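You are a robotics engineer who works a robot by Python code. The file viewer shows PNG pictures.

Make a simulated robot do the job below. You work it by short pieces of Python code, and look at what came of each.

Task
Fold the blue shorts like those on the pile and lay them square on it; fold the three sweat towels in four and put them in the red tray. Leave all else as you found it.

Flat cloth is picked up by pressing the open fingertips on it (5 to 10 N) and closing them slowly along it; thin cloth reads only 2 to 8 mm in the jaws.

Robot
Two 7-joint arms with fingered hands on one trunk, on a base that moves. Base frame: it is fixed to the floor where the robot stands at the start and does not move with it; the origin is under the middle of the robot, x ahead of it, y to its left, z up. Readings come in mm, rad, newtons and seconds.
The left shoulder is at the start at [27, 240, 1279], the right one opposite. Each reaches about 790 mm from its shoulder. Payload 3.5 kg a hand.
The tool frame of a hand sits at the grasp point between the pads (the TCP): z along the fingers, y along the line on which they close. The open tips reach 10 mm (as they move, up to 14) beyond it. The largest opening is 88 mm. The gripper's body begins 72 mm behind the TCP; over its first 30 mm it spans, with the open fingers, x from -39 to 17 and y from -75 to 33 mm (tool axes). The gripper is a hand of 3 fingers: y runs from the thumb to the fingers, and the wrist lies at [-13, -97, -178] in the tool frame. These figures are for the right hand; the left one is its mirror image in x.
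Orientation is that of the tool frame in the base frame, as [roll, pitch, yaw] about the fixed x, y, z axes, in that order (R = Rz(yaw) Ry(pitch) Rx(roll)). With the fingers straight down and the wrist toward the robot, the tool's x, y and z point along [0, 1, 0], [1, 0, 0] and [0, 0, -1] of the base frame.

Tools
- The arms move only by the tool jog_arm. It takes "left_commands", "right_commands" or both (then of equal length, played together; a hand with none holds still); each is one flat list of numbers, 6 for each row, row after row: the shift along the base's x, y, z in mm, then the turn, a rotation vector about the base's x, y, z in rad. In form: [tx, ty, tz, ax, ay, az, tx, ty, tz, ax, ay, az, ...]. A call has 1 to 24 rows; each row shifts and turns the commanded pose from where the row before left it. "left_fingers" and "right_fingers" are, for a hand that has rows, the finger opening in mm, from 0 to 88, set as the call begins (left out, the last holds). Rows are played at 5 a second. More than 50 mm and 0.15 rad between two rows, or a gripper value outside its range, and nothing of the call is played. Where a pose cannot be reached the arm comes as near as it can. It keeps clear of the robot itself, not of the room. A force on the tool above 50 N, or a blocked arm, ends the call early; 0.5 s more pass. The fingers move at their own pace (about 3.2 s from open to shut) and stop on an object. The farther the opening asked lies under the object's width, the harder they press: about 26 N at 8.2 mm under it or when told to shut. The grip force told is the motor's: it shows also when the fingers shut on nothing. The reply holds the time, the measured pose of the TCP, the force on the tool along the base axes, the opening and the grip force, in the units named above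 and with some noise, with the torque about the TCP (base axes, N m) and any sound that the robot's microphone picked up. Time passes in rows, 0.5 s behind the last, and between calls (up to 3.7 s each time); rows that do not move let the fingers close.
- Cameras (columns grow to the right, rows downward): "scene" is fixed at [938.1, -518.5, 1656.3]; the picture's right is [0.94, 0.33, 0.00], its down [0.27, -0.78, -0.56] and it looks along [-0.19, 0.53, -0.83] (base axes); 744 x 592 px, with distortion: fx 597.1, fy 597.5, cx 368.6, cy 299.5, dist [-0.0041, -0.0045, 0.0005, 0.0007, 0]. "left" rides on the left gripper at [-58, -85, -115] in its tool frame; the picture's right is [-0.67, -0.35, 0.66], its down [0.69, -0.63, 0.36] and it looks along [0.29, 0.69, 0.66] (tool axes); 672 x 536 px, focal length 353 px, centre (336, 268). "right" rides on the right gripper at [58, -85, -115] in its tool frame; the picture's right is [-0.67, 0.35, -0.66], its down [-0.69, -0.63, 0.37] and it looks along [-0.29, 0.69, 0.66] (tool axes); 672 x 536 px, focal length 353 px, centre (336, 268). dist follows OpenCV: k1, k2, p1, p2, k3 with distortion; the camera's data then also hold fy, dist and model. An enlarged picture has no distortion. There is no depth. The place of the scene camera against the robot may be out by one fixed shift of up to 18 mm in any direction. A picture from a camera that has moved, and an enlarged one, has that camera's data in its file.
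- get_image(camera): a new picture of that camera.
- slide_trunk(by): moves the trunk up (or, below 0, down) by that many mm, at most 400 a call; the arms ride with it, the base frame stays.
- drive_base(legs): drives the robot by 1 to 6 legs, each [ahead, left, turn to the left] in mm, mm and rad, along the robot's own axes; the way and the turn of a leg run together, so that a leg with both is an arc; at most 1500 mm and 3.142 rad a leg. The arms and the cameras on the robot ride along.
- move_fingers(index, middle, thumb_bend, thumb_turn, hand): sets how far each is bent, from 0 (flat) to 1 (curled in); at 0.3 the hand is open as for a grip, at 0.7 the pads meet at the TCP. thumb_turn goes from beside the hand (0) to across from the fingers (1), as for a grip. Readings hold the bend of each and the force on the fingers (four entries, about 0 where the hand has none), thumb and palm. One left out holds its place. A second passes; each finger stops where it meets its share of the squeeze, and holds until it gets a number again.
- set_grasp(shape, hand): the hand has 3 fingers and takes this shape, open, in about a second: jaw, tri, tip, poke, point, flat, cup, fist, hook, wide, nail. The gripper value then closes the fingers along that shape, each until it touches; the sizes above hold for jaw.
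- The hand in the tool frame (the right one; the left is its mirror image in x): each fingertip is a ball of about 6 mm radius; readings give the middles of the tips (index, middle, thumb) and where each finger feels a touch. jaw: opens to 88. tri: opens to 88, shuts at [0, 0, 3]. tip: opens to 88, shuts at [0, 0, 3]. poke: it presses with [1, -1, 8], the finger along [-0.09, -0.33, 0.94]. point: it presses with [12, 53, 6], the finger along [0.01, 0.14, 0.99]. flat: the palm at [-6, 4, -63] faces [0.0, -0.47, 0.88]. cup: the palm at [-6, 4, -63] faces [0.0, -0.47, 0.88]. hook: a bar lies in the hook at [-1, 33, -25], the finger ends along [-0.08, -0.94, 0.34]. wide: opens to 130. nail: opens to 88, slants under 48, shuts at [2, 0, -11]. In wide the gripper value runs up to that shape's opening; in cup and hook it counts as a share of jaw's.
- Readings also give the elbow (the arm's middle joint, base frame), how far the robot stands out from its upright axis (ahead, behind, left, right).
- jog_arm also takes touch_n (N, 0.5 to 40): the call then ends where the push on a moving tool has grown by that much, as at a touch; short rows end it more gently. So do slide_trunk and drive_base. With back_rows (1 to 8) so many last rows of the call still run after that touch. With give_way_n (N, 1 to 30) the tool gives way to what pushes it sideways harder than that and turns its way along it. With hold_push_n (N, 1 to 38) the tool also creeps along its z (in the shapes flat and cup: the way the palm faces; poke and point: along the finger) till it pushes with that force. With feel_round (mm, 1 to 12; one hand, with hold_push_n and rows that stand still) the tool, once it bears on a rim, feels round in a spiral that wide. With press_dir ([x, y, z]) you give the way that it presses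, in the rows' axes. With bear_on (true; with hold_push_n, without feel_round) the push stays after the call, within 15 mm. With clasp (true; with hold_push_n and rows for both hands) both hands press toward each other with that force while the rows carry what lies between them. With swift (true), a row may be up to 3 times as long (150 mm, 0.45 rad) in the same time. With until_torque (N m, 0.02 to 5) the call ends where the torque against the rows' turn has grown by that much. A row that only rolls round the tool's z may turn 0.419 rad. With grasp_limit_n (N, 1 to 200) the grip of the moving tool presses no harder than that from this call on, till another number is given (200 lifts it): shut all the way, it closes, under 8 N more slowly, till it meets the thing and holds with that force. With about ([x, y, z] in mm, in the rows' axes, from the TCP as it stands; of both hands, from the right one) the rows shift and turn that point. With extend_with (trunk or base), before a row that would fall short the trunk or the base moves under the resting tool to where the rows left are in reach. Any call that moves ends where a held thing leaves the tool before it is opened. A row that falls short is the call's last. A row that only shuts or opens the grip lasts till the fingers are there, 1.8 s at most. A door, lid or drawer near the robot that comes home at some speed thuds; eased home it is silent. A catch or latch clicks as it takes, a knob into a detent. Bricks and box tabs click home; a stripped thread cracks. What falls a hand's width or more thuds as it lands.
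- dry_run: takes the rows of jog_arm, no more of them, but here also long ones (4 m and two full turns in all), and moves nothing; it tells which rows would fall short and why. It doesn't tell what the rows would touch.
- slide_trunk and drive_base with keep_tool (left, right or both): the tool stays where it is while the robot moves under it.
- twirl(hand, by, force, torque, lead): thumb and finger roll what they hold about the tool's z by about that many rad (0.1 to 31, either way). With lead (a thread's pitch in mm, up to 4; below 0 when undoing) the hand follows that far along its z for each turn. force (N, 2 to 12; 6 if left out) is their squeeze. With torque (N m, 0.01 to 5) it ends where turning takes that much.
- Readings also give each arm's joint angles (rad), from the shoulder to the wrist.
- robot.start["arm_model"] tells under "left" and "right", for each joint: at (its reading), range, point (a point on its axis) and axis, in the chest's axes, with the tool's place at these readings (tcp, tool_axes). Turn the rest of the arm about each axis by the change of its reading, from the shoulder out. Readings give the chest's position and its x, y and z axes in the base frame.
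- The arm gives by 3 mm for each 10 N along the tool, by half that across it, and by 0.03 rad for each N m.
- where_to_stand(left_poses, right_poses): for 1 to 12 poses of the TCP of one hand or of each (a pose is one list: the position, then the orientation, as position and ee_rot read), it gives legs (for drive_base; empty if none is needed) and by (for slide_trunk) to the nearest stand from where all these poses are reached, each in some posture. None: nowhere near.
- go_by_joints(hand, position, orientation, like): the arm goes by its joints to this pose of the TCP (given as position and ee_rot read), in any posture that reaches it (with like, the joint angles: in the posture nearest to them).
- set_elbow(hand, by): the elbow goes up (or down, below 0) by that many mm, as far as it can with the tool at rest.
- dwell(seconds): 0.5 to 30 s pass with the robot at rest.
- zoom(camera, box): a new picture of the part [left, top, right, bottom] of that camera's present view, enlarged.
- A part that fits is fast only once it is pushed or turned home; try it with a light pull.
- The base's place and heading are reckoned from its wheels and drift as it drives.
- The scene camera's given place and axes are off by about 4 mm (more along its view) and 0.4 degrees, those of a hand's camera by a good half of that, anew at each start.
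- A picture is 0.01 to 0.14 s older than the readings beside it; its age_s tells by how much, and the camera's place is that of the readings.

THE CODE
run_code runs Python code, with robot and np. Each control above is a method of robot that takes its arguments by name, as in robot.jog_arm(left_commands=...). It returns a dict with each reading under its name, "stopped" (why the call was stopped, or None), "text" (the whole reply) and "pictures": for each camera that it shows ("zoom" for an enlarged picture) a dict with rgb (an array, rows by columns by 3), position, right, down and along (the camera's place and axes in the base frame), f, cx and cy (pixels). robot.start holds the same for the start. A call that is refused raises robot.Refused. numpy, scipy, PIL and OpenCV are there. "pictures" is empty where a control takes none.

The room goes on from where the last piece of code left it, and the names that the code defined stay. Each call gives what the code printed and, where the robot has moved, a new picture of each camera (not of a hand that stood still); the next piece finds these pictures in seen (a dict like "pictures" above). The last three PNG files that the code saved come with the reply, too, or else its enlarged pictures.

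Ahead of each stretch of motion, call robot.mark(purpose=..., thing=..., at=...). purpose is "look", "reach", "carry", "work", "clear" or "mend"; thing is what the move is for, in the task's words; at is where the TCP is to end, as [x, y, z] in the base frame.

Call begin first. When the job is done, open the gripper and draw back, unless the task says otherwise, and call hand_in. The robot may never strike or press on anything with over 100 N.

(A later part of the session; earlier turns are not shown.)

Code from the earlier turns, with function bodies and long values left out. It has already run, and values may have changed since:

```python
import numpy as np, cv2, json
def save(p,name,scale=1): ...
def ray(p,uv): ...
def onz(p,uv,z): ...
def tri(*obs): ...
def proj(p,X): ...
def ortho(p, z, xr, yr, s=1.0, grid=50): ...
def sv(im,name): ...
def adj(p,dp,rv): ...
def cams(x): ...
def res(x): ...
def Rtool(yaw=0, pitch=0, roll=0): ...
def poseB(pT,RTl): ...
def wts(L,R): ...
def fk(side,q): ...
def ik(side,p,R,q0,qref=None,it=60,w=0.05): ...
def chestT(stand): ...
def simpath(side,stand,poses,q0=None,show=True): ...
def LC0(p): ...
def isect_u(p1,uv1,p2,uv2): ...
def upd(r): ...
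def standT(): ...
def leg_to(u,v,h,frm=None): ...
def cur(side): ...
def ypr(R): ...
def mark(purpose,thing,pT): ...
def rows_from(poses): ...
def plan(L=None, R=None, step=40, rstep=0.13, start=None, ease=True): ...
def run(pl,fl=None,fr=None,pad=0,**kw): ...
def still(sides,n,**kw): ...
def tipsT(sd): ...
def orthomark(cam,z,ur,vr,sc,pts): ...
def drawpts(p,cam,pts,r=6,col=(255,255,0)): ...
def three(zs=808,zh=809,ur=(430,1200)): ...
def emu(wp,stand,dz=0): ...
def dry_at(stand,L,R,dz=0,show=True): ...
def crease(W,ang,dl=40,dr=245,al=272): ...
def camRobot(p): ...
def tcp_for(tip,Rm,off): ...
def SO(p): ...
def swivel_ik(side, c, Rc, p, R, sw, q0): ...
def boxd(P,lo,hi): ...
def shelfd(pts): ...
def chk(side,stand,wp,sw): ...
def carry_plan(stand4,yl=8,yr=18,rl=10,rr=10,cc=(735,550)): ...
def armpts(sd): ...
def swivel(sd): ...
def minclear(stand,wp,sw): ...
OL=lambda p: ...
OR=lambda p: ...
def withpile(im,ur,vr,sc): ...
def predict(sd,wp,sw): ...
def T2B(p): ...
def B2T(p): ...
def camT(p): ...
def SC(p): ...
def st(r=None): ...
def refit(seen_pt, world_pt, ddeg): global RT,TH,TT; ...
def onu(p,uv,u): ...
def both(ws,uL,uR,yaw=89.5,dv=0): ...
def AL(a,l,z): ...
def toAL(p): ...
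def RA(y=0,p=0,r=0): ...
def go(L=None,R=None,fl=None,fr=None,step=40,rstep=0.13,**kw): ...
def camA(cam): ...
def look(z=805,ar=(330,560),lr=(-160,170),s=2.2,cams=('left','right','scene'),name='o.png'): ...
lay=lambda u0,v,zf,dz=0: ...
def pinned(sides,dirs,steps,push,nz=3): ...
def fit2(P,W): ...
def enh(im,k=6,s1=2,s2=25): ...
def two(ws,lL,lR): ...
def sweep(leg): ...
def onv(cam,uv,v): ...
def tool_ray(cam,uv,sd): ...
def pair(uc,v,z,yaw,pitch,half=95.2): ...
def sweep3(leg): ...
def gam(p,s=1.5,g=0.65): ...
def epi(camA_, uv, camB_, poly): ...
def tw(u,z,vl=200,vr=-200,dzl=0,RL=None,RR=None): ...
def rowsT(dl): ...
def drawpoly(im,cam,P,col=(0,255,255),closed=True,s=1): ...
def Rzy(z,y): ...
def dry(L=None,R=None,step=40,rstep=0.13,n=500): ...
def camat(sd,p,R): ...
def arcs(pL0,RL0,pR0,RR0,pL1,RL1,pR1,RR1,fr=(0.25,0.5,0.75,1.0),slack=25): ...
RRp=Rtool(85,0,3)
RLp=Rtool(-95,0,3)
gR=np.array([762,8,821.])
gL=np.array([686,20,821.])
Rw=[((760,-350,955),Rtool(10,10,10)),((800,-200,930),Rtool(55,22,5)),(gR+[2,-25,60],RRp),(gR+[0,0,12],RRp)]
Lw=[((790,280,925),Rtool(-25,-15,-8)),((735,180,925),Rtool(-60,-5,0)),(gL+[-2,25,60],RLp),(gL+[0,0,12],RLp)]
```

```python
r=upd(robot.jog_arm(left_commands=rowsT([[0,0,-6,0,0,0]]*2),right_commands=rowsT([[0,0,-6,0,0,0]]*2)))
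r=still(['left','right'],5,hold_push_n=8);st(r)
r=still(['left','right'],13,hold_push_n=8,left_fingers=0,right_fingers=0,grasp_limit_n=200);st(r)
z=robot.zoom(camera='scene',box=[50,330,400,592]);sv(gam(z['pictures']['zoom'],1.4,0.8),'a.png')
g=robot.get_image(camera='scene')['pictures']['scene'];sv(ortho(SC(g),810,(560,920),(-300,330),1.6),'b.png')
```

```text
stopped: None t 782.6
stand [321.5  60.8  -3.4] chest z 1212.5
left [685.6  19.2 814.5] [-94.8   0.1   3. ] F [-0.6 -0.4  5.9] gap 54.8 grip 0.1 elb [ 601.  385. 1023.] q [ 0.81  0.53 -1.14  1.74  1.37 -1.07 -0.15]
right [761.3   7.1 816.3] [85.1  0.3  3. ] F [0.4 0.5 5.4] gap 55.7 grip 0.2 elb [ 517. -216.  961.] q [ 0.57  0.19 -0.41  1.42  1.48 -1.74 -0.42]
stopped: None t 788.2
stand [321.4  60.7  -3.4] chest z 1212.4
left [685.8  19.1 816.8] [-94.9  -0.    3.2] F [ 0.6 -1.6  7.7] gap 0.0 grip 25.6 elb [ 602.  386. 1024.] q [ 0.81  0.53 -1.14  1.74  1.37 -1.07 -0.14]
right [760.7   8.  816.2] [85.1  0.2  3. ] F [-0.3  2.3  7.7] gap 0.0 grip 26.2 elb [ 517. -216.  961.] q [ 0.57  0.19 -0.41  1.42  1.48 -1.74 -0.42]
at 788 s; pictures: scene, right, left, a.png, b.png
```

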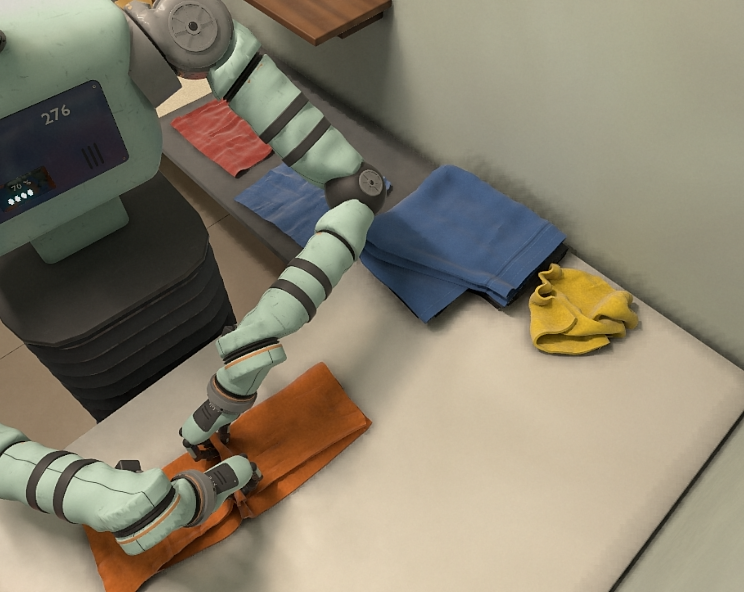

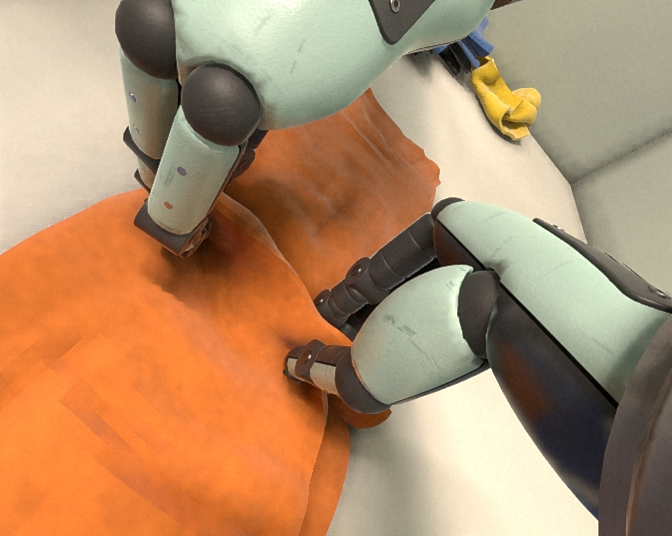

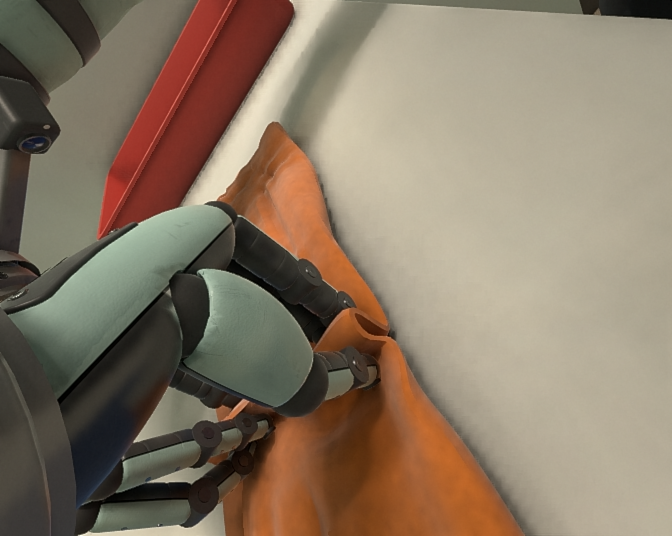

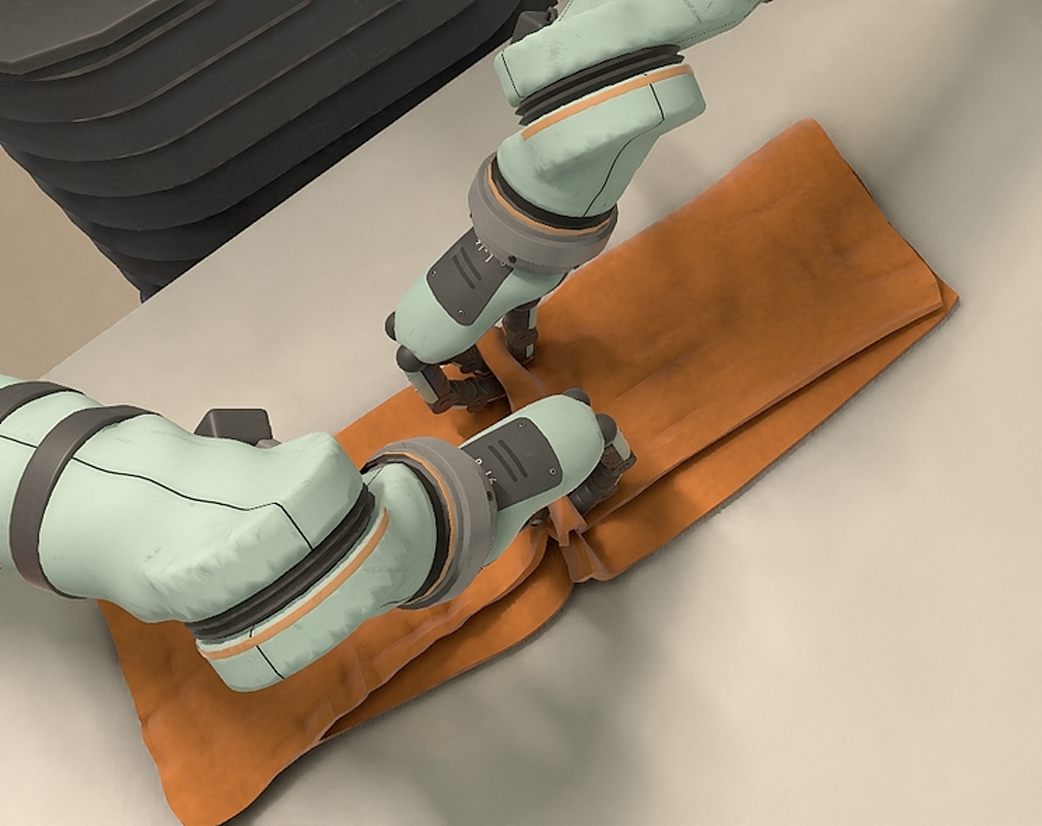

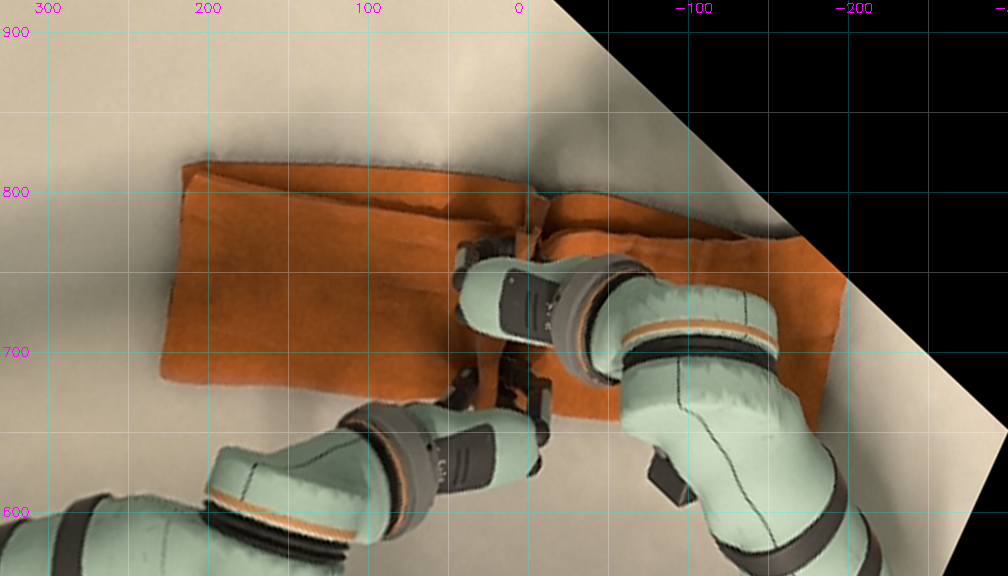

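```python
pL,RL=cur('left');pR,RR=cur('right')
ax=np.array([0.1,0.995,0]);up=np.array([0,0,1.])
def both(s,z,pl=0,pr=0): return (pL+ax*s+up*(z-pL[2]),Rtool(-95,pl,3)),(pR+ax*s+up*(z-pR[2]),Rtool(85,pr,3))
W=[both(3,860),both(35,950),both(85,1020),both(110,1042)]
mark('work','orange sweat towel',W[-1][1][0])
r=go(L=[w[0] for w in W],R=[w[1] for w in W],step=22)
z=robot.zoom(camera='scene',box=[120,290,420,530]);sv(gam(z['pictures']['zoom'],1.4,0.8),'a.png')
```

```text
stopped: None t 791.3
stand [321.4  60.7  -3.4] chest z 1211.8
left [ 697.6  128.9 1038.3] [-94.9   0.1   3.1] F [ 0.8 -2.3 -0.5] gap 0.0 grip 26.0 elb [ 613.  493. 1175.] q [ 1.1   1.06 -0.88  2.17  2.02 -1.3   0.  ]
right [ 772.9  117.9 1038.9] [84.6 -0.   3.2] F [-1.9  2.4 -0.6] gap 0.0 grip 26.4 elb [ 632. -187. 1086.] q [ 1.13  0.22 -0.6   1.52  1.81 -1.86  0.24]
at 792 s; pictures: scene, right, left, a.png
```

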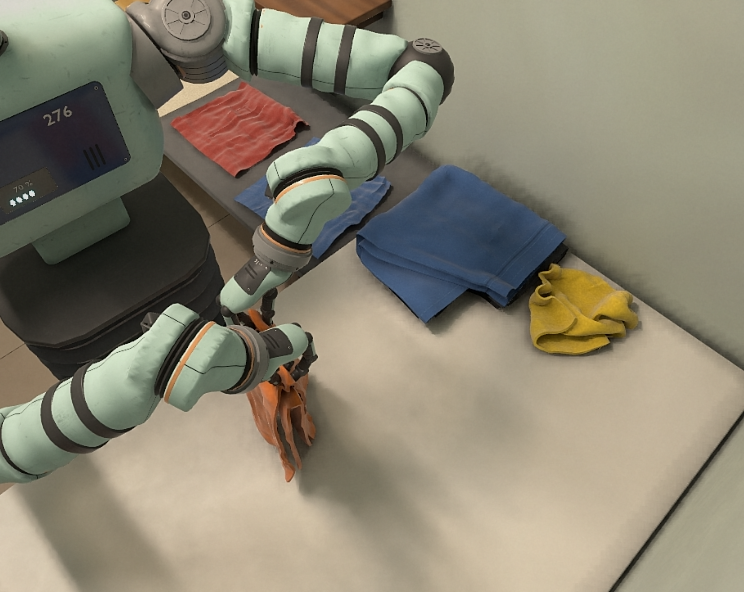

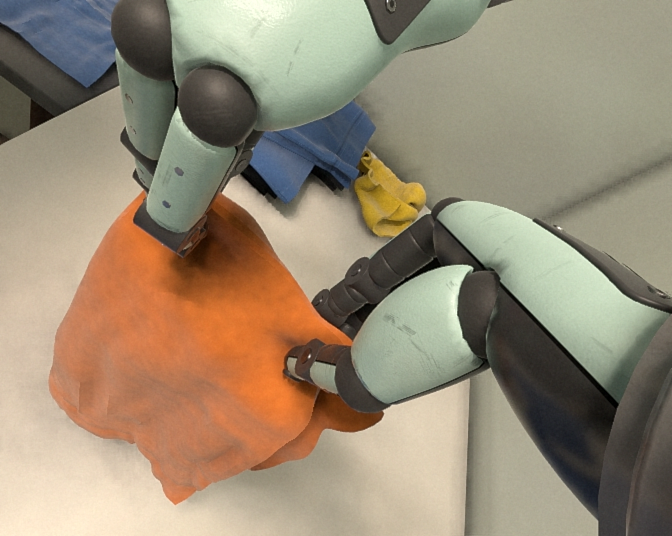

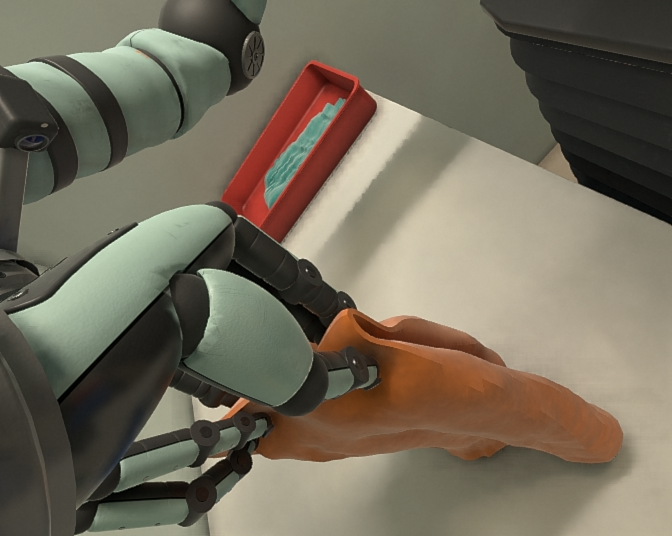

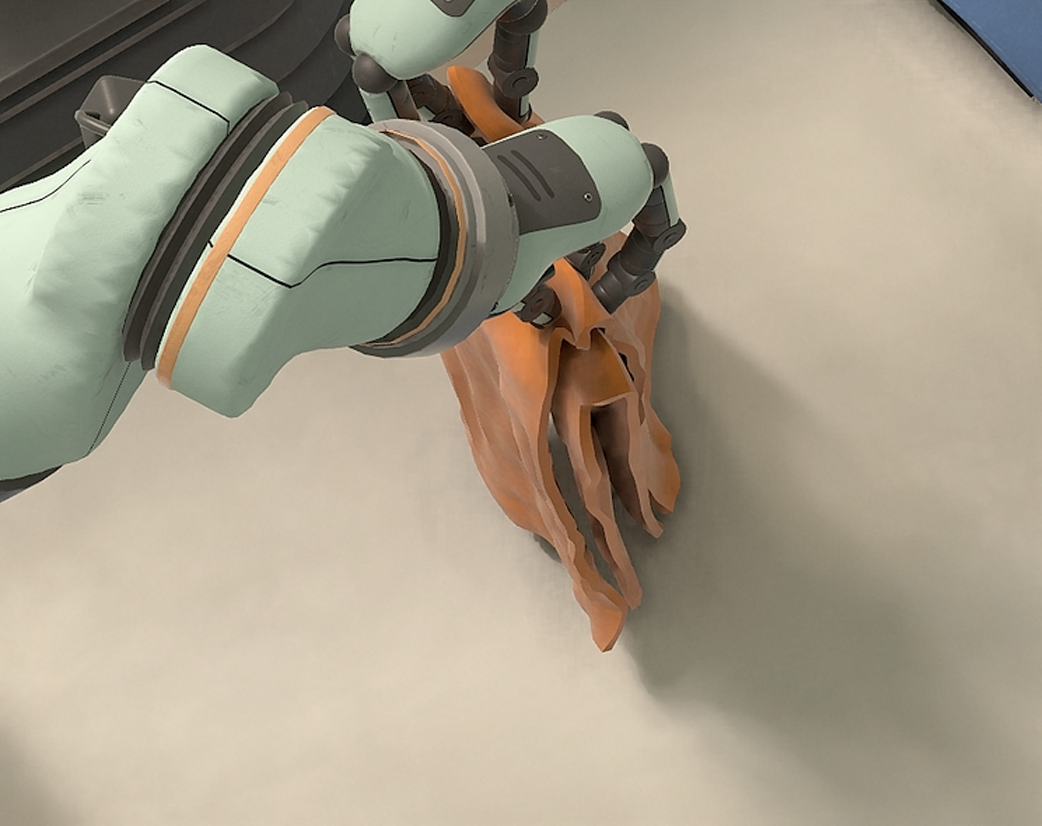

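```python
A=SC(z['pictures']['zoom']);cl=camT(seen['left']);cr=camT(seen['right']);k=1.4
print('R-half outer far',tri((A,(605/k,651/k)),(cr,(177,504))))
for nm,px in [('a',(605,651)),('b',(635,607)),('c',(660,536)),('d',(668,513))]:
    print(nm,[onz(A,(px[0]/k,px[1]/k),zz).round() for zz in (815,830,845)])
print('left cam L-half near corner',[onz(cl,(620,450),zz).round() for zz in (815,830,845)])
print('right cam R-half near corner',[onz(cr,(52,395),zz).round() for zz in (815,830,845)])
```

```text
R-half outer far (array([812.6,  64.3, 842. ]), [5.7, 5.7])
a [array([804.,  74., 815.]), array([809.,  72., 830.]), array([814.,  70., 845.])]
b [array([799.,  95., 815.]), array([804.,  92., 830.]), array([808.,  90., 845.])]
c [array([782., 123., 815.]), array([787., 120., 830.]), array([793., 117., 845.])]
d [array([777., 132., 815.]), array([782., 129., 830.]), array([787., 126., 845.])]
left cam L-half near corner [array([680., 195., 815.]), array([679., 196., 830.]), array([677., 197., 845.])]
right cam R-half near corner [array([697.,  88., 815.]), array([698.,  86., 830.]), array([698.,  84., 845.])]
at 792 s; pictures: none, as the robot has not moved
```

```python
W=[both(70,1026),both(15,995),both(-50,945,-3,4),both(-115,890,-6,9),both(-165,848,-9,13),both(-195,828,-10,15)]
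mark('work','orange sweat towel',W[-1][1][0])
r=go(L=[w[0] for w in W],R=[w[1] for w in W],step=24)
g=robot.get_image(camera='scene')['pictures']['scene'];sv(ortho(SC(g),816,(560,920),(-300,330),1.6),'b.png')
```

```text
stopped: None t 797.7
stand [321.5  60.8  -3.4] chest z 1212.3
left [ 665.6 -175.8  828.5] [-95.1 -10.1   2.7] F [1.  0.  2.4] gap 0.0 grip 26.1 elb [ 624.  165. 1084.] q [ 1.24 -0.11 -1.36  1.07  1.45 -1.09  0.08]
right [ 740.1 -187.4  828.7] [85.2 14.9  3. ] F [-0.9  1.8  3.1] gap 0.0 grip 26.4 elb [ 461. -333.  975.] q [ 0.39  0.56 -0.13  1.4   2.08 -1.87 -0.78]
at 798 s; pictures: scene, right, left, b.png
```

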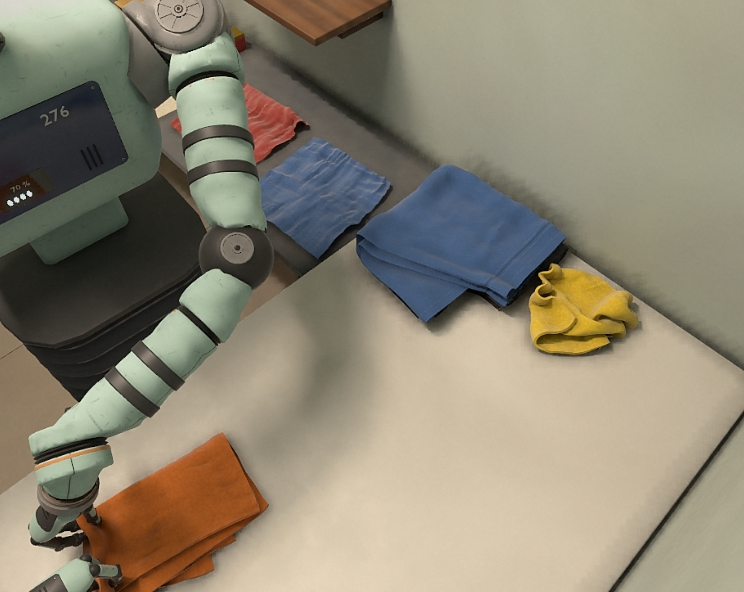

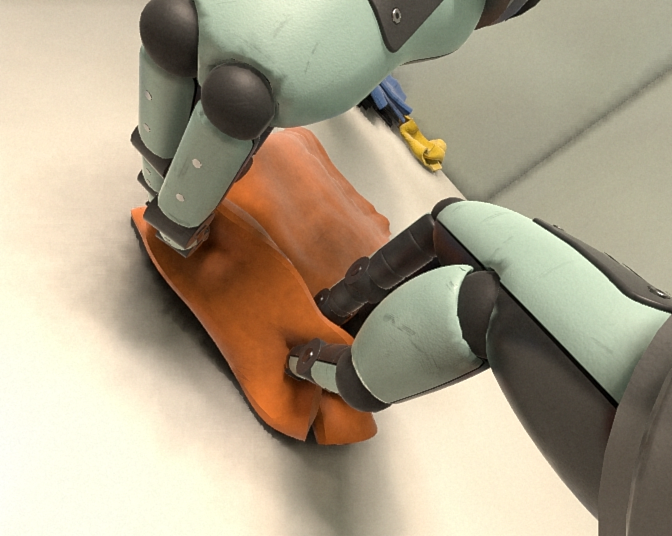

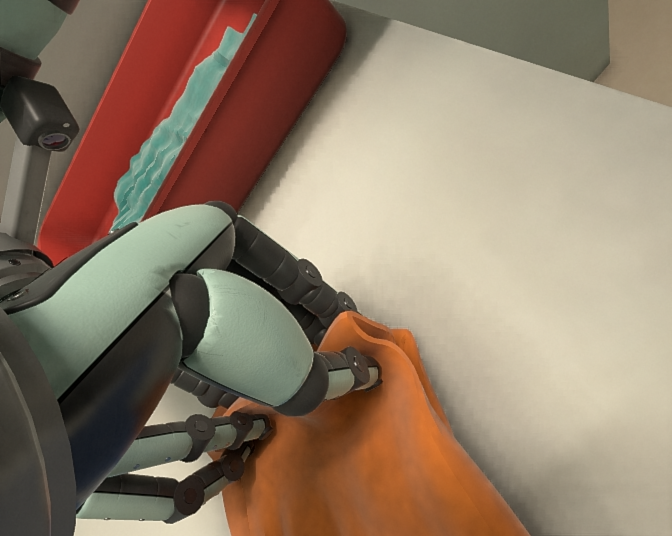

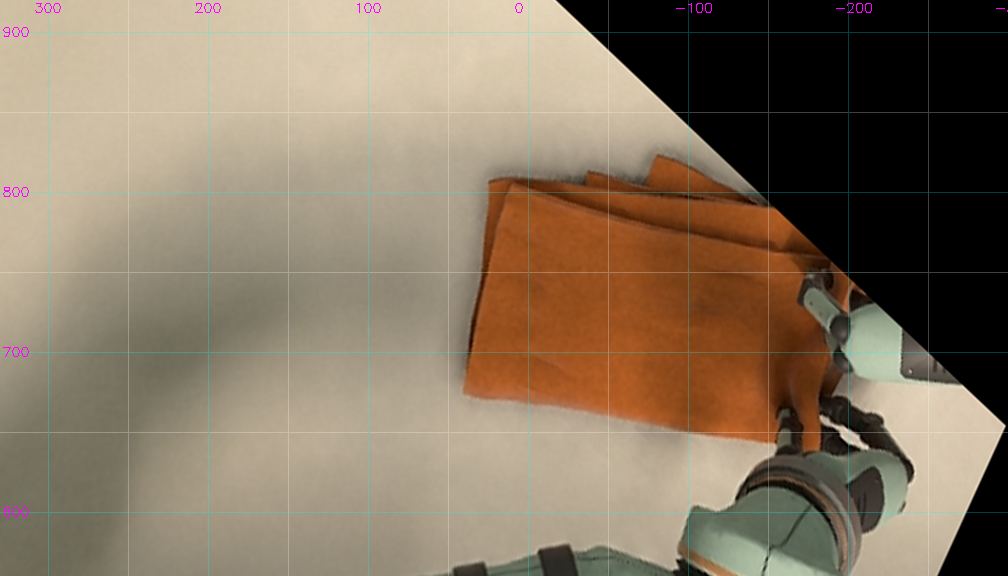

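```python
z=robot.zoom(camera='scene',box=[120,450,300,592]);sv(gam(z['pictures']['zoom'],1.5,0.7),'a.png')
z=robot.zoom(camera='right',box=[200,100,450,300]);sv(gam(z['pictures']['zoom'],1.3,0.8),'b.png')
```

```text
at 798 s; pictures: a.png, b.png
```

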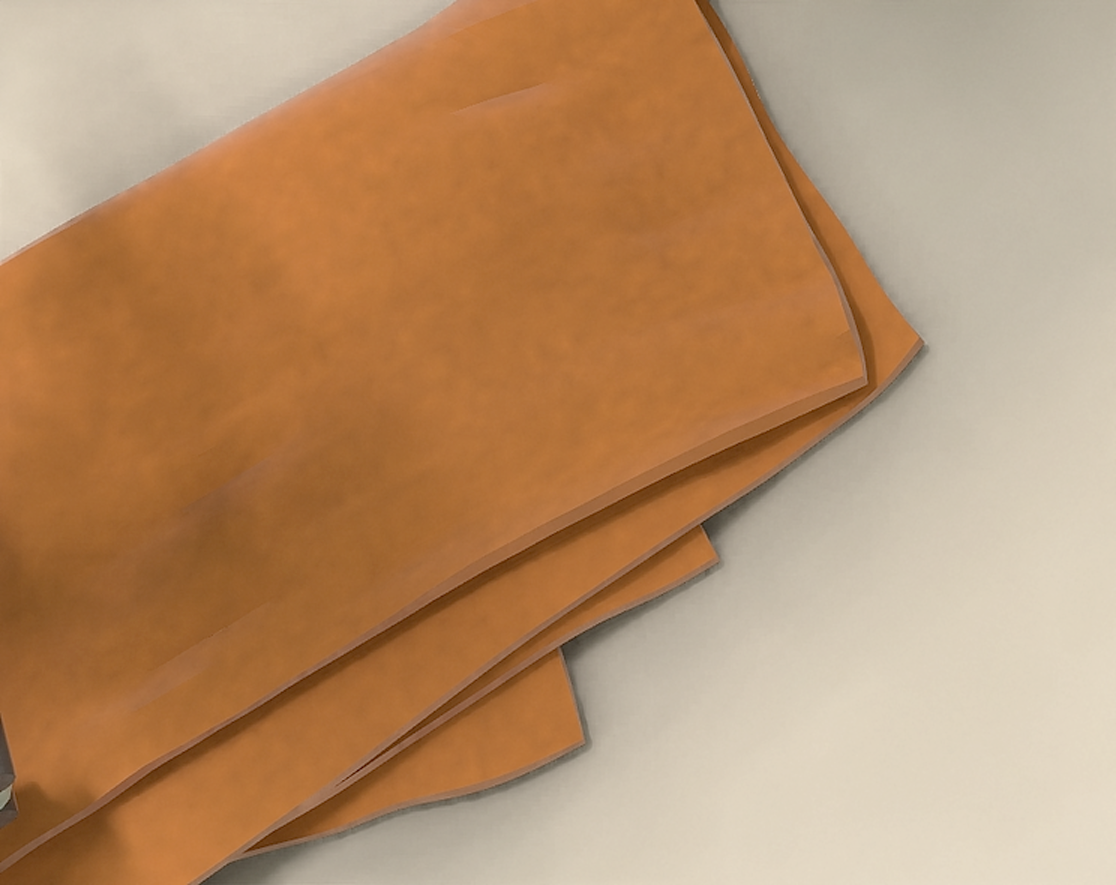

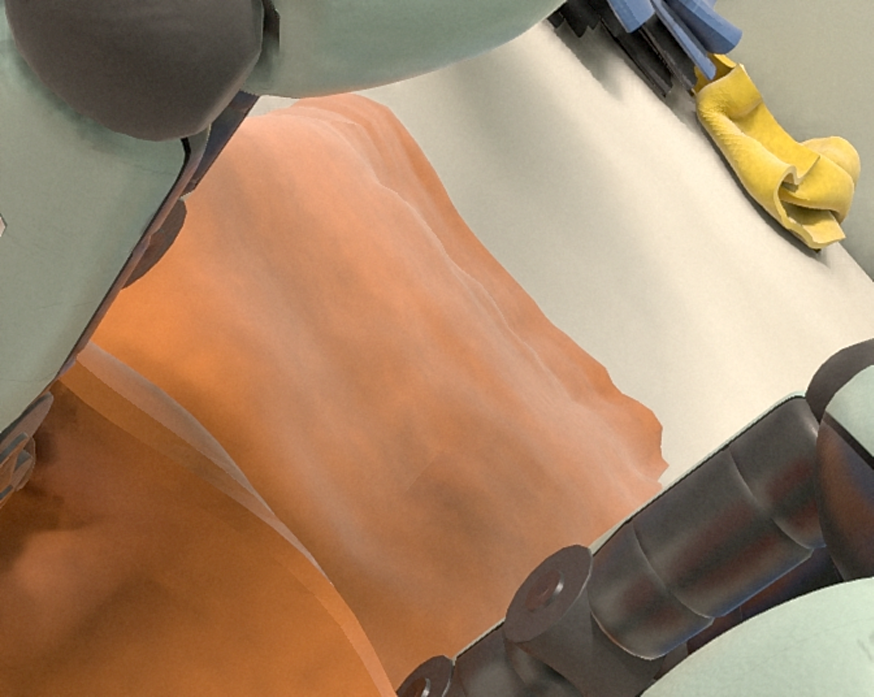

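```python
cr=camT(seen['right']);cl=camT(seen['left'])
for px in [(132,212),(180,295),(230,370),(270,425),(305,440),(330,444),(375,435)]:
    print(px,onz(cr,px,812).round(),onz(cr,px,820).round())
print([onz(cl,px,815).round() for px in [(410,331),(440,405),(480,470),(525,533)]])
z=robot.zoom(camera='right',box=[120,190,420,470]);sv(gam(z['pictures']['zoom'],1.5,0.7),'a.png')
z=robot.zoom(camera='left',box=[300,280,560,536]);sv(gam(z['pictures']['zoom'],1.3,0.7),'b.png')
```

```text
(132, 212) [ 652. -179.  812.] [ 654. -188.  820.]
(180, 295) [ 685. -199.  812.] [ 685. -207.  820.]
(230, 370) [ 715. -215.  812.] [ 713. -221.  820.]
(270, 425) [ 738. -225.  812.] [ 734. -230.  820.]
(305, 440) [ 754. -223.  812.] [ 749. -228.  820.]
(330, 444) [ 767. -218.  812.] [ 760. -224.  820.]
(375, 435) [ 793. -202.  812.] [ 785. -208.  820.]
[array([ 648., -163.,  815.]), array([ 659., -134.,  815.]), array([ 663., -110.,  815.]), array([665., -90., 815.])]
at 798 s; pictures: a.png, b.png
```

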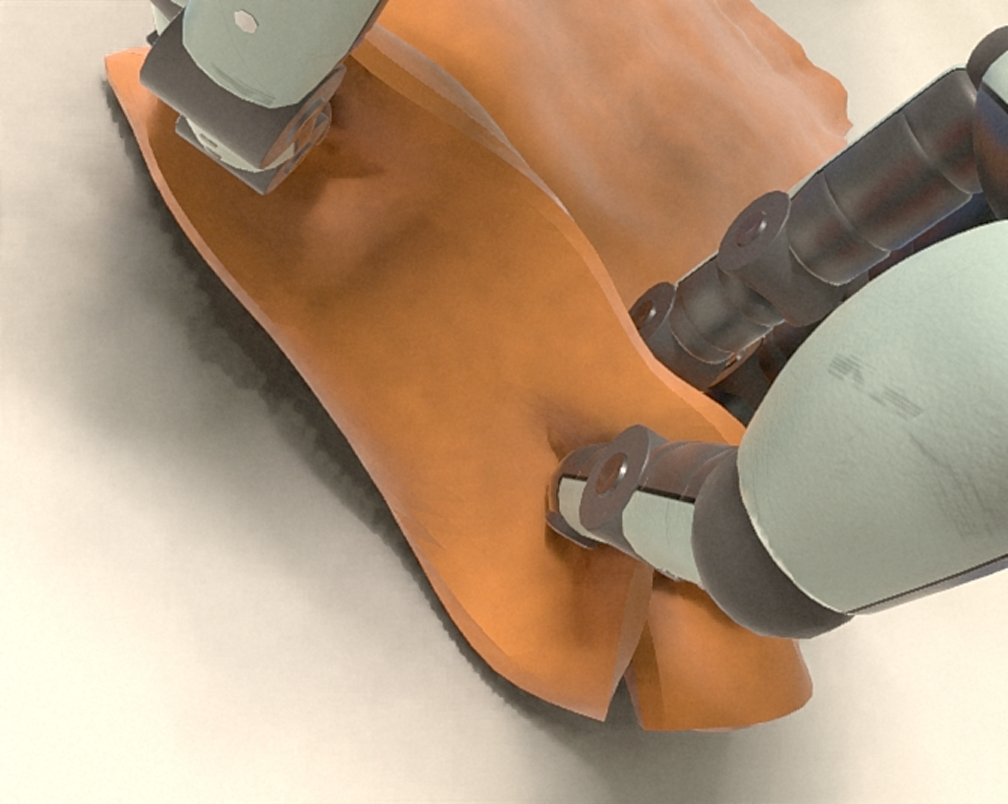

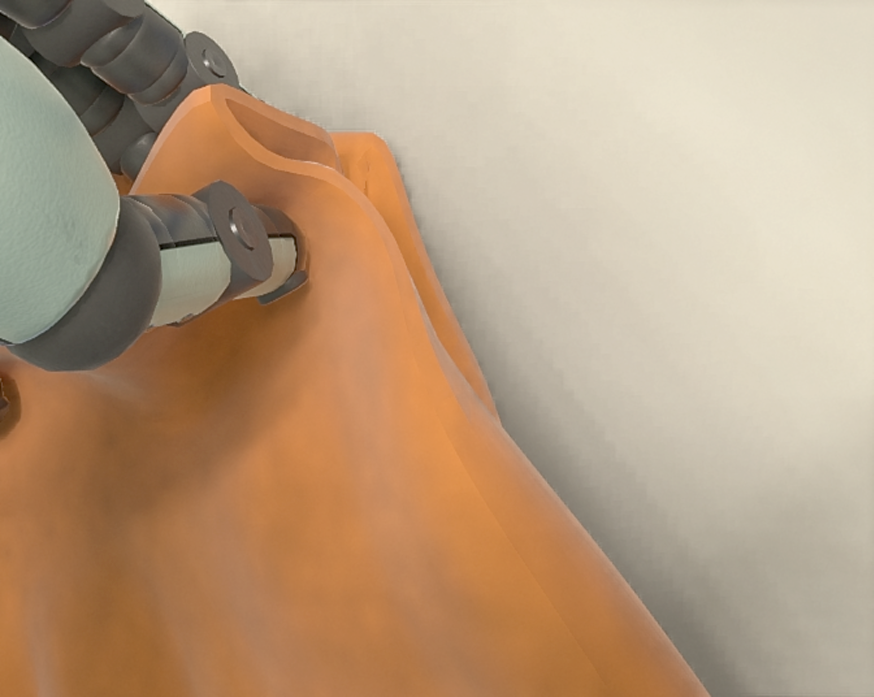

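```python
pL,RL=cur('left');pR,RR=cur('right')
mark('clear','orange sweat towel',(690,150,1010))
r=upd(robot.jog_arm(left_commands=rowsT([[0,0,0.7,0,0,0]]*5),left_fingers=32));st(r)
r=go(L=[(pL+[-3,0,40],RL),(pL+[-8,70,110],Rtool(-92,-3,3))],step=25)
mark('carry','orange sweat towel',(735,-90,1095))
L=[((668,-20,975),Rtool(-88,0,0)),((690,80,1000),Rtool(-82,0,0)),((715,170,1010),Rtool(-75,0,0))]
R=[((743,-170,900),Rtool(85,8,2)),((745,-120,1000),Rtool(85,2,0)),((742,-85,1085),Rtool(80,0,0))]
r=go(L=L,R=R,step=26)
z=robot.zoom(camera='scene',box=[0,370,280,592]);sv(gam(z['pictures']['zoom'],1.3,0.8),'a.png')
```

```text
stopped: None t 800.5
stand [321.5  60.8  -3.4] chest z 1212.3
left [ 666.  -174.7  831.7] [-95.1 -10.1   2.7] F [ 0.3 -1.   0.7] gap 22.3 grip 0.5 elb [ 636.  164. 1106.] q [ 1.34 -0.09 -1.48  1.09  1.54 -0.99  0.1 ]
right [ 740.3 -187.9  828.4] [85.2 14.8  3. ] F [-0.9  0.4  2.8] gap 0.0 grip 25.9 elb [ 461. -333.  975.] q [ 0.39  0.56 -0.13  1.4   2.08 -1.87 -0.77]
stopped: None t 802.4
stand [321.5  60.8  -3.4] chest z 1212.9
left [ 657.5 -106.2  938.4] [-92.   -3.1   3. ] F [ 0.3 -0.8 -0.8] gap 32.5 grip 0.0 elb [ 686.  265. 1172.] q [ 1.47  0.32 -1.44  1.73  1.47 -0.99  0.48]
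right [ 740.3 -188.1  828.3] [85.2 14.9  3. ] F [-0.9  2.5  2.6] gap 0.0 grip 25.9 elb [ 461. -333.  976.] q [ 0.39  0.56 -0.13  1.4   2.08 -1.87 -0.78]
stopped: None t 806.1
stand [321.5  60.8  -3.4] chest z 1211.9
left [ 715.1  169.9 1009.8] [-74.9   0.1  -0.2] F [-0.2 -0.5 -0.2] gap 32.5 grip 0.0 elb [ 584.  526. 1242.] q [ 1.31  1.31 -1.29  2.22  1.81 -0.87  0.15]
right [ 742.6  -83.6 1085. ] [80.1 -0.3 -0.2] F [-1.   0.3 -1.7] gap 0.0 grip 26.3 elb [ 574. -362. 1110.] q [ 0.95  0.81 -0.4   1.94  2.18 -1.91  0.26]
at 807 s; pictures: scene, right, left, a.png
```

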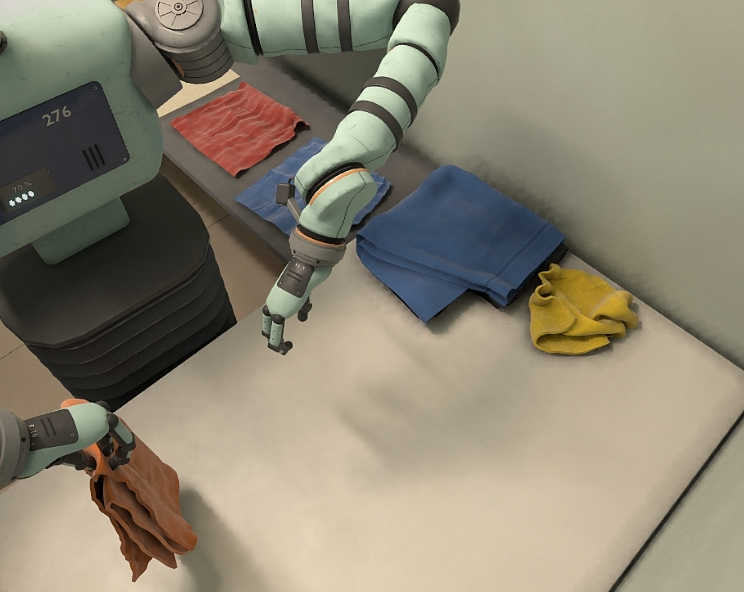

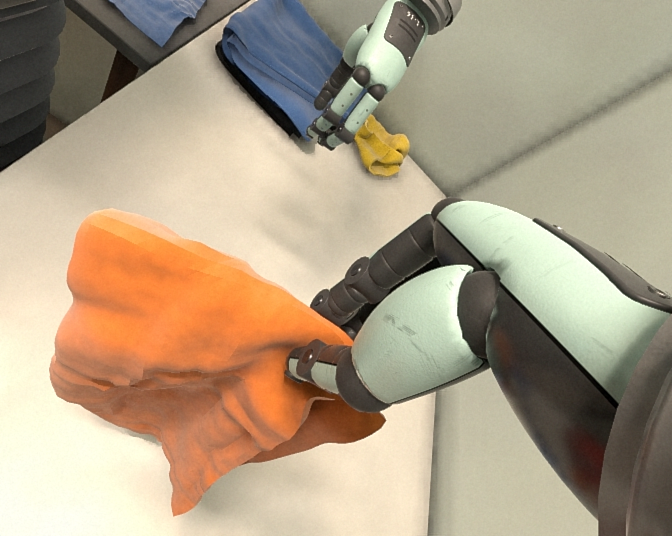

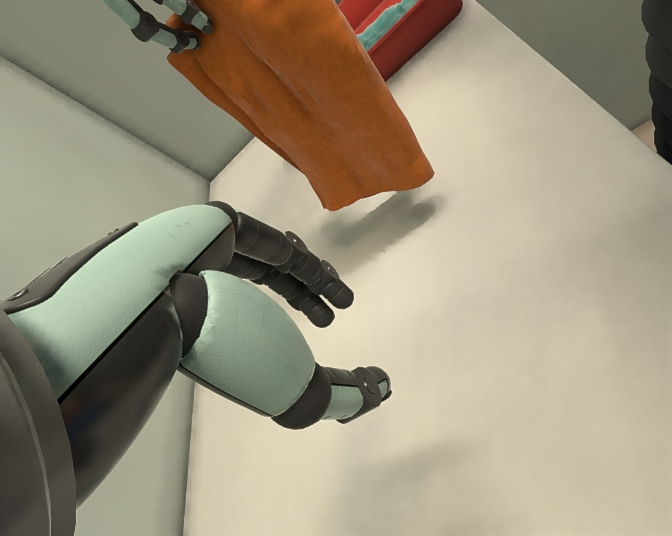

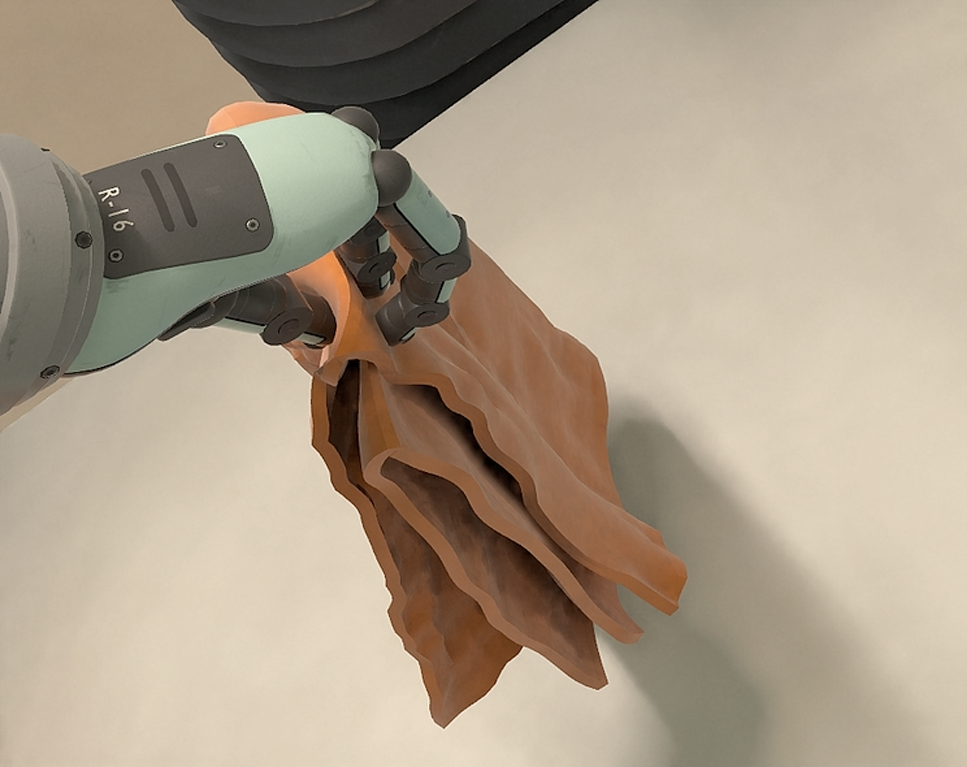

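```python
A=SC(z['pictures']['zoom']);cl=camT(seen['left']);cr=camT(seen['right']);k=1.3;p,R=cur('right')
def rel(X): return (R.T@(np.array(X[0])-p)).round(),X[1]
print('finger near',rel(tri((A,(603/k,375/k)),(cl,(433,177)))))
print('finger far',rel(tri((A,(676/k,613/k)),(cl,(328,210)))))
print('thumb far',rel(tri((A,(445/k,726/k)),(cr,(175,515)))))
print('crease top',rel(tri((A,(215/k,115/k)),(cr,(90,215)))))
print('inner top',rel(tri((A,(372/k,462/k)),(cr,(384,420)),(cl,(168,57)))))
for nm,px in [('b',(604,686)),('c',(637,640))]: print(nm,[(R.T@(onz(A,(px[0]/k,px[1]/k),zz)-p)).round() for zz in (870,885,900)])
print('thumb near',[(R.T@(onz(cr,(52,385),zz)-p)).round() for zz in (850,870,890)])
```

```text
finger near (array([ 59.,  22., 251.]), [5.4, 5.4])
finger far (array([-60.,  16., 213.]), [0.6, 0.6])
thumb far (array([-57., -62., 188.]), [1.0, 1.0])
crease top (array([ 91., -22.,  10.]), [0.7, 0.7])
inner top (array([-47., -14.,  -2.]), [2.3, 1.5, 1.8])
b [array([-67., -17., 215.]), array([-72., -14., 200.]), array([-77., -12., 185.])]
c [array([-59.,  -0., 215.]), array([-64.,   2., 200.]), array([-69.,   3., 185.])]
thumb near [array([ 65., -30., 235.]), array([ 65., -33., 215.]), array([ 64., -37., 195.])]
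at 807 s; pictures: none, as the robot has not moved
```

```python
wp=[((725,-160,1120),Rtool(45,0,2)),((680,-250,1138),Rtool(10,-5,4)),((585,-365,1138),Rtool(0,-12,5)),((485,-424,1112),Rtool(0,-18,5)),((462,-430,1035),Rtool(0,-20,5)),((495,-432,968),Rtool(0,-20,4)),((560,-436,922),Rtool(0,-20,2)),((640,-440,902),Rtool(0,-20,0)),((700,-443,895),Rtool(0,-22,0))]
mark('carry','orange sweat towel',(818,-448,852))
r=go(R=wp,step=32,rstep=0.12)
print(swivel('right'))
g=robot.get_image(camera='left')['pictures']['left'];sv(gam(g,1.2,0.8),'a.png')
```

```text
stopped: None t 816.8
stand [321.5  60.8  -3.4] chest z 1212.2
left [ 714.7  169.4 1010. ] [-74.9   0.1  -0.2] F [-0.1 -1.3 -0.7] gap 32.5 grip 0.1 elb [ 584.  525. 1242.] q [ 1.31  1.31 -1.29  2.22  1.81 -0.87  0.15]
right [ 699.8 -442.7  895.2] [ -0.1 -21.6  -0.1] F [-0.9  0.5  0.2] gap 0.0 grip 25.9 elb [ 432. -354.  978.] q [ 0.31  0.58  0.46  1.66  1.41 -2.32  0.55]
23.602083663678556
at 818 s; pictures: scene, right, a.png
```

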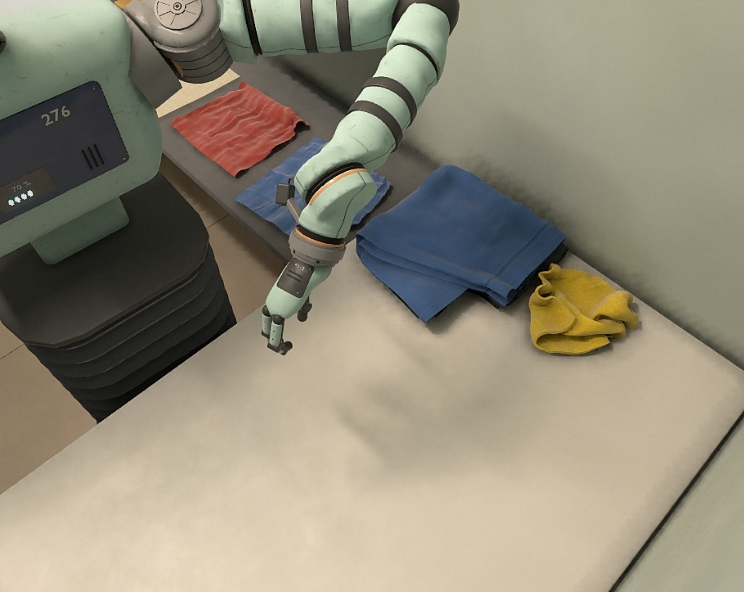

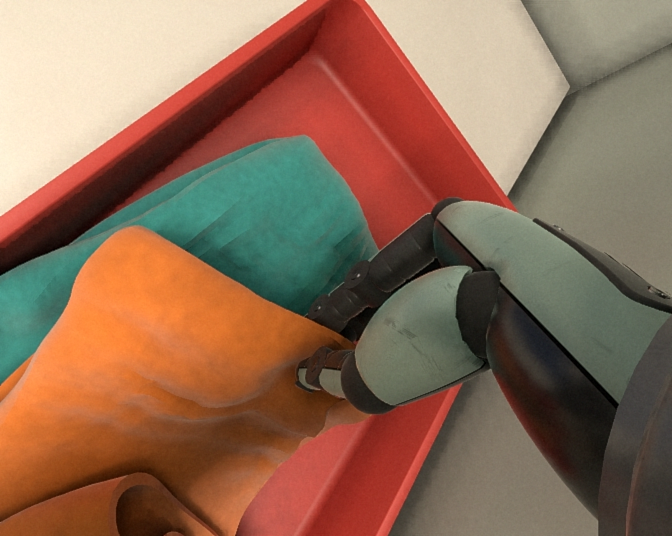

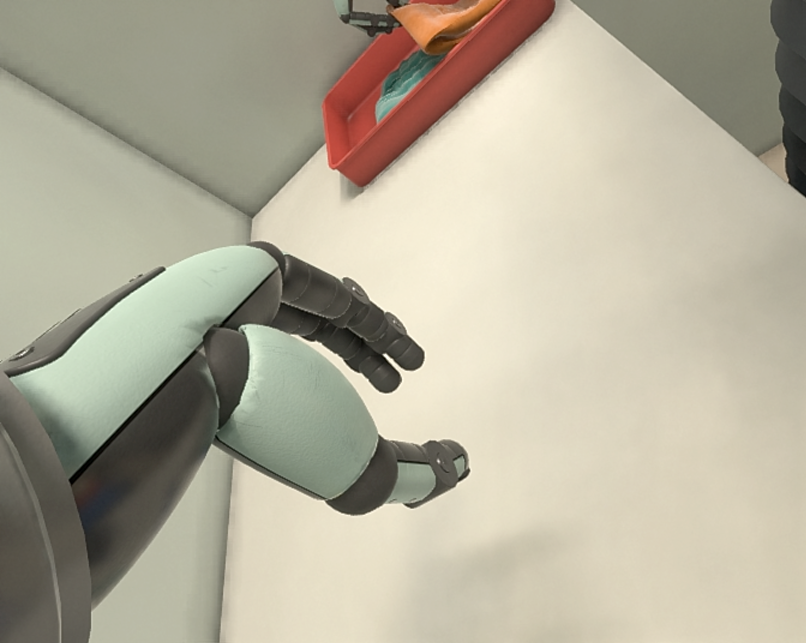

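```python
z=robot.zoom(camera='right',box=[0,330,260,536]);sv(gam(z['pictures']['zoom'],1.5,0.7),'a.png')
z=robot.zoom(camera='left',box=[280,0,480,130]);sv(gam(z['pictures']['zoom'],1.5,0.8),'b.png')
cr=camT(seen['right']);print(cr['position'])
for px in [(140,475),(0,520),(220,535),(130,228),(30,360),(0,390),(240,520)]:
    print(px,[onz(cr,px,zz).round() for zz in (850,870,890)])
```

```text
[ 662.74269174 -384.53831263 1033.1       ]
(140, 475) [array([ 612., -433.,  850.]), array([ 618., -427.,  870.]), array([ 623., -422.,  890.])]
(0, 520) [array([ 579., -402.,  850.]), array([ 588., -400.,  870.]), array([ 597., -398.,  890.])]
(220, 535) [array([ 609., -481.,  850.]), array([ 615., -470.,  870.]), array([ 621., -460.,  890.])]
(130, 228) [array([ 688., -355.,  850.]), array([ 685., -359.,  870.]), array([ 683., -362.,  890.])]
(30, 360) [array([ 625., -368.,  850.]), array([ 629., -370.,  870.]), array([ 633., -372.,  890.])]
(0, 390) [array([ 612., -369.,  850.]), array([ 617., -371.,  870.]), array([ 623., -372.,  890.])]
(240, 520) [array([ 618., -485.,  850.]), array([ 623., -474.,  870.]), array([ 628., -463.,  890.])]
at 819 s; pictures: a.png, b.png
```

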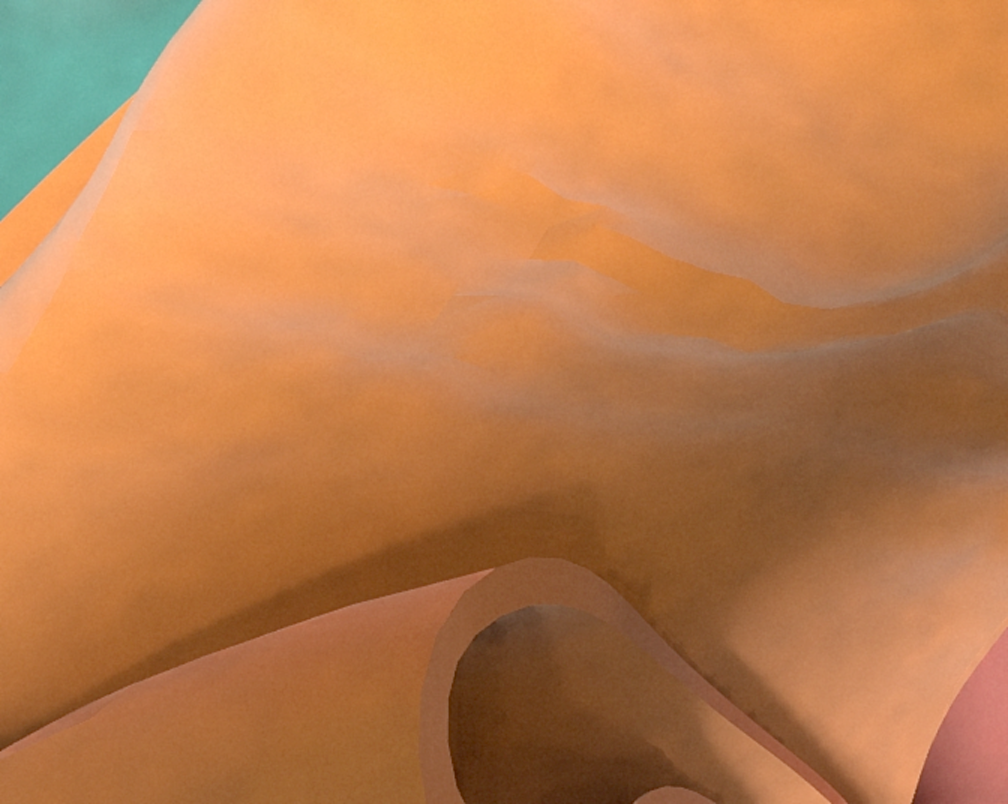

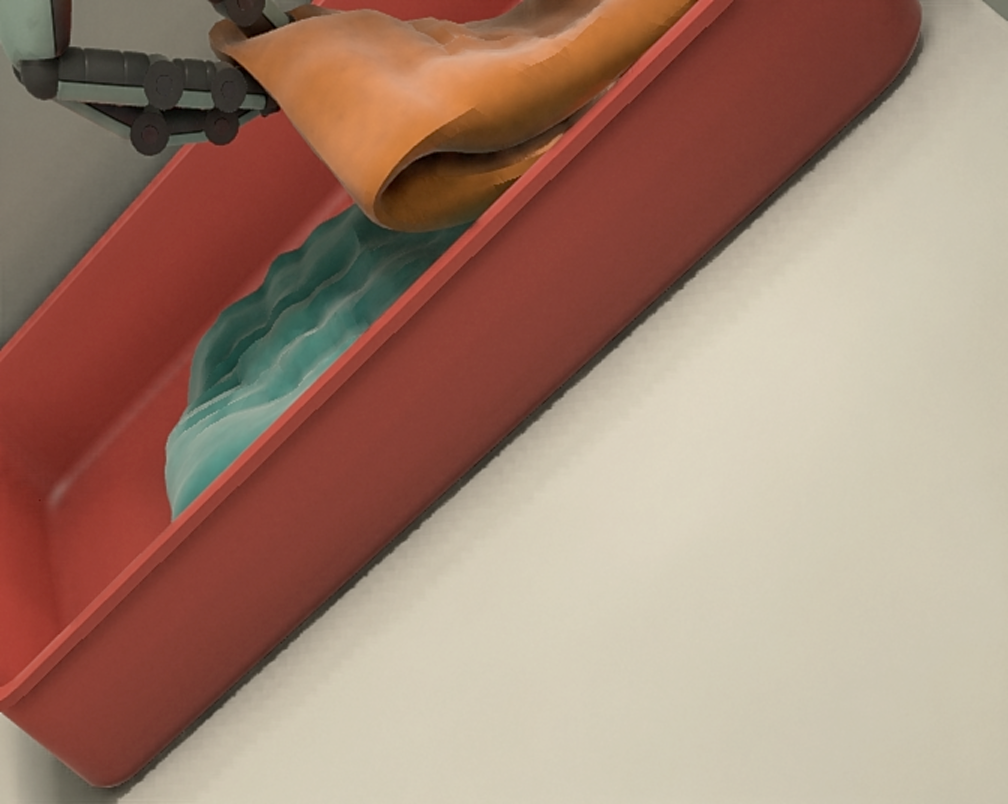

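```python
Pk=np.array([(470,-400,860),(470,-480,860),(620,-430,900),(540,-430,920)],float)
pL,RL=cur('left')
for p,y in [(pL,(-75,18,0)),(pL,(-80,22,0)),(pL+[0,0,60],(-80,18,0))]:
    print(y,proj(camat('left',p,Rtool(*y)),Pk).round().tolist())
```

```text
(-75, 18, 0) [[544.0, 6.0], [525.0, 2.0], [441.0, 64.0], [475.0, 12.0]]
(-80, 22, 0) [[524.0, 51.0], [507.0, 49.0], [432.0, 104.0], [461.0, 58.0]]
(-80, 18, 0) [[528.0, 63.0], [508.0, 57.0], [436.0, 111.0], [466.0, 67.0]]
at 819 s; pictures: none, as the robot has not moved
```

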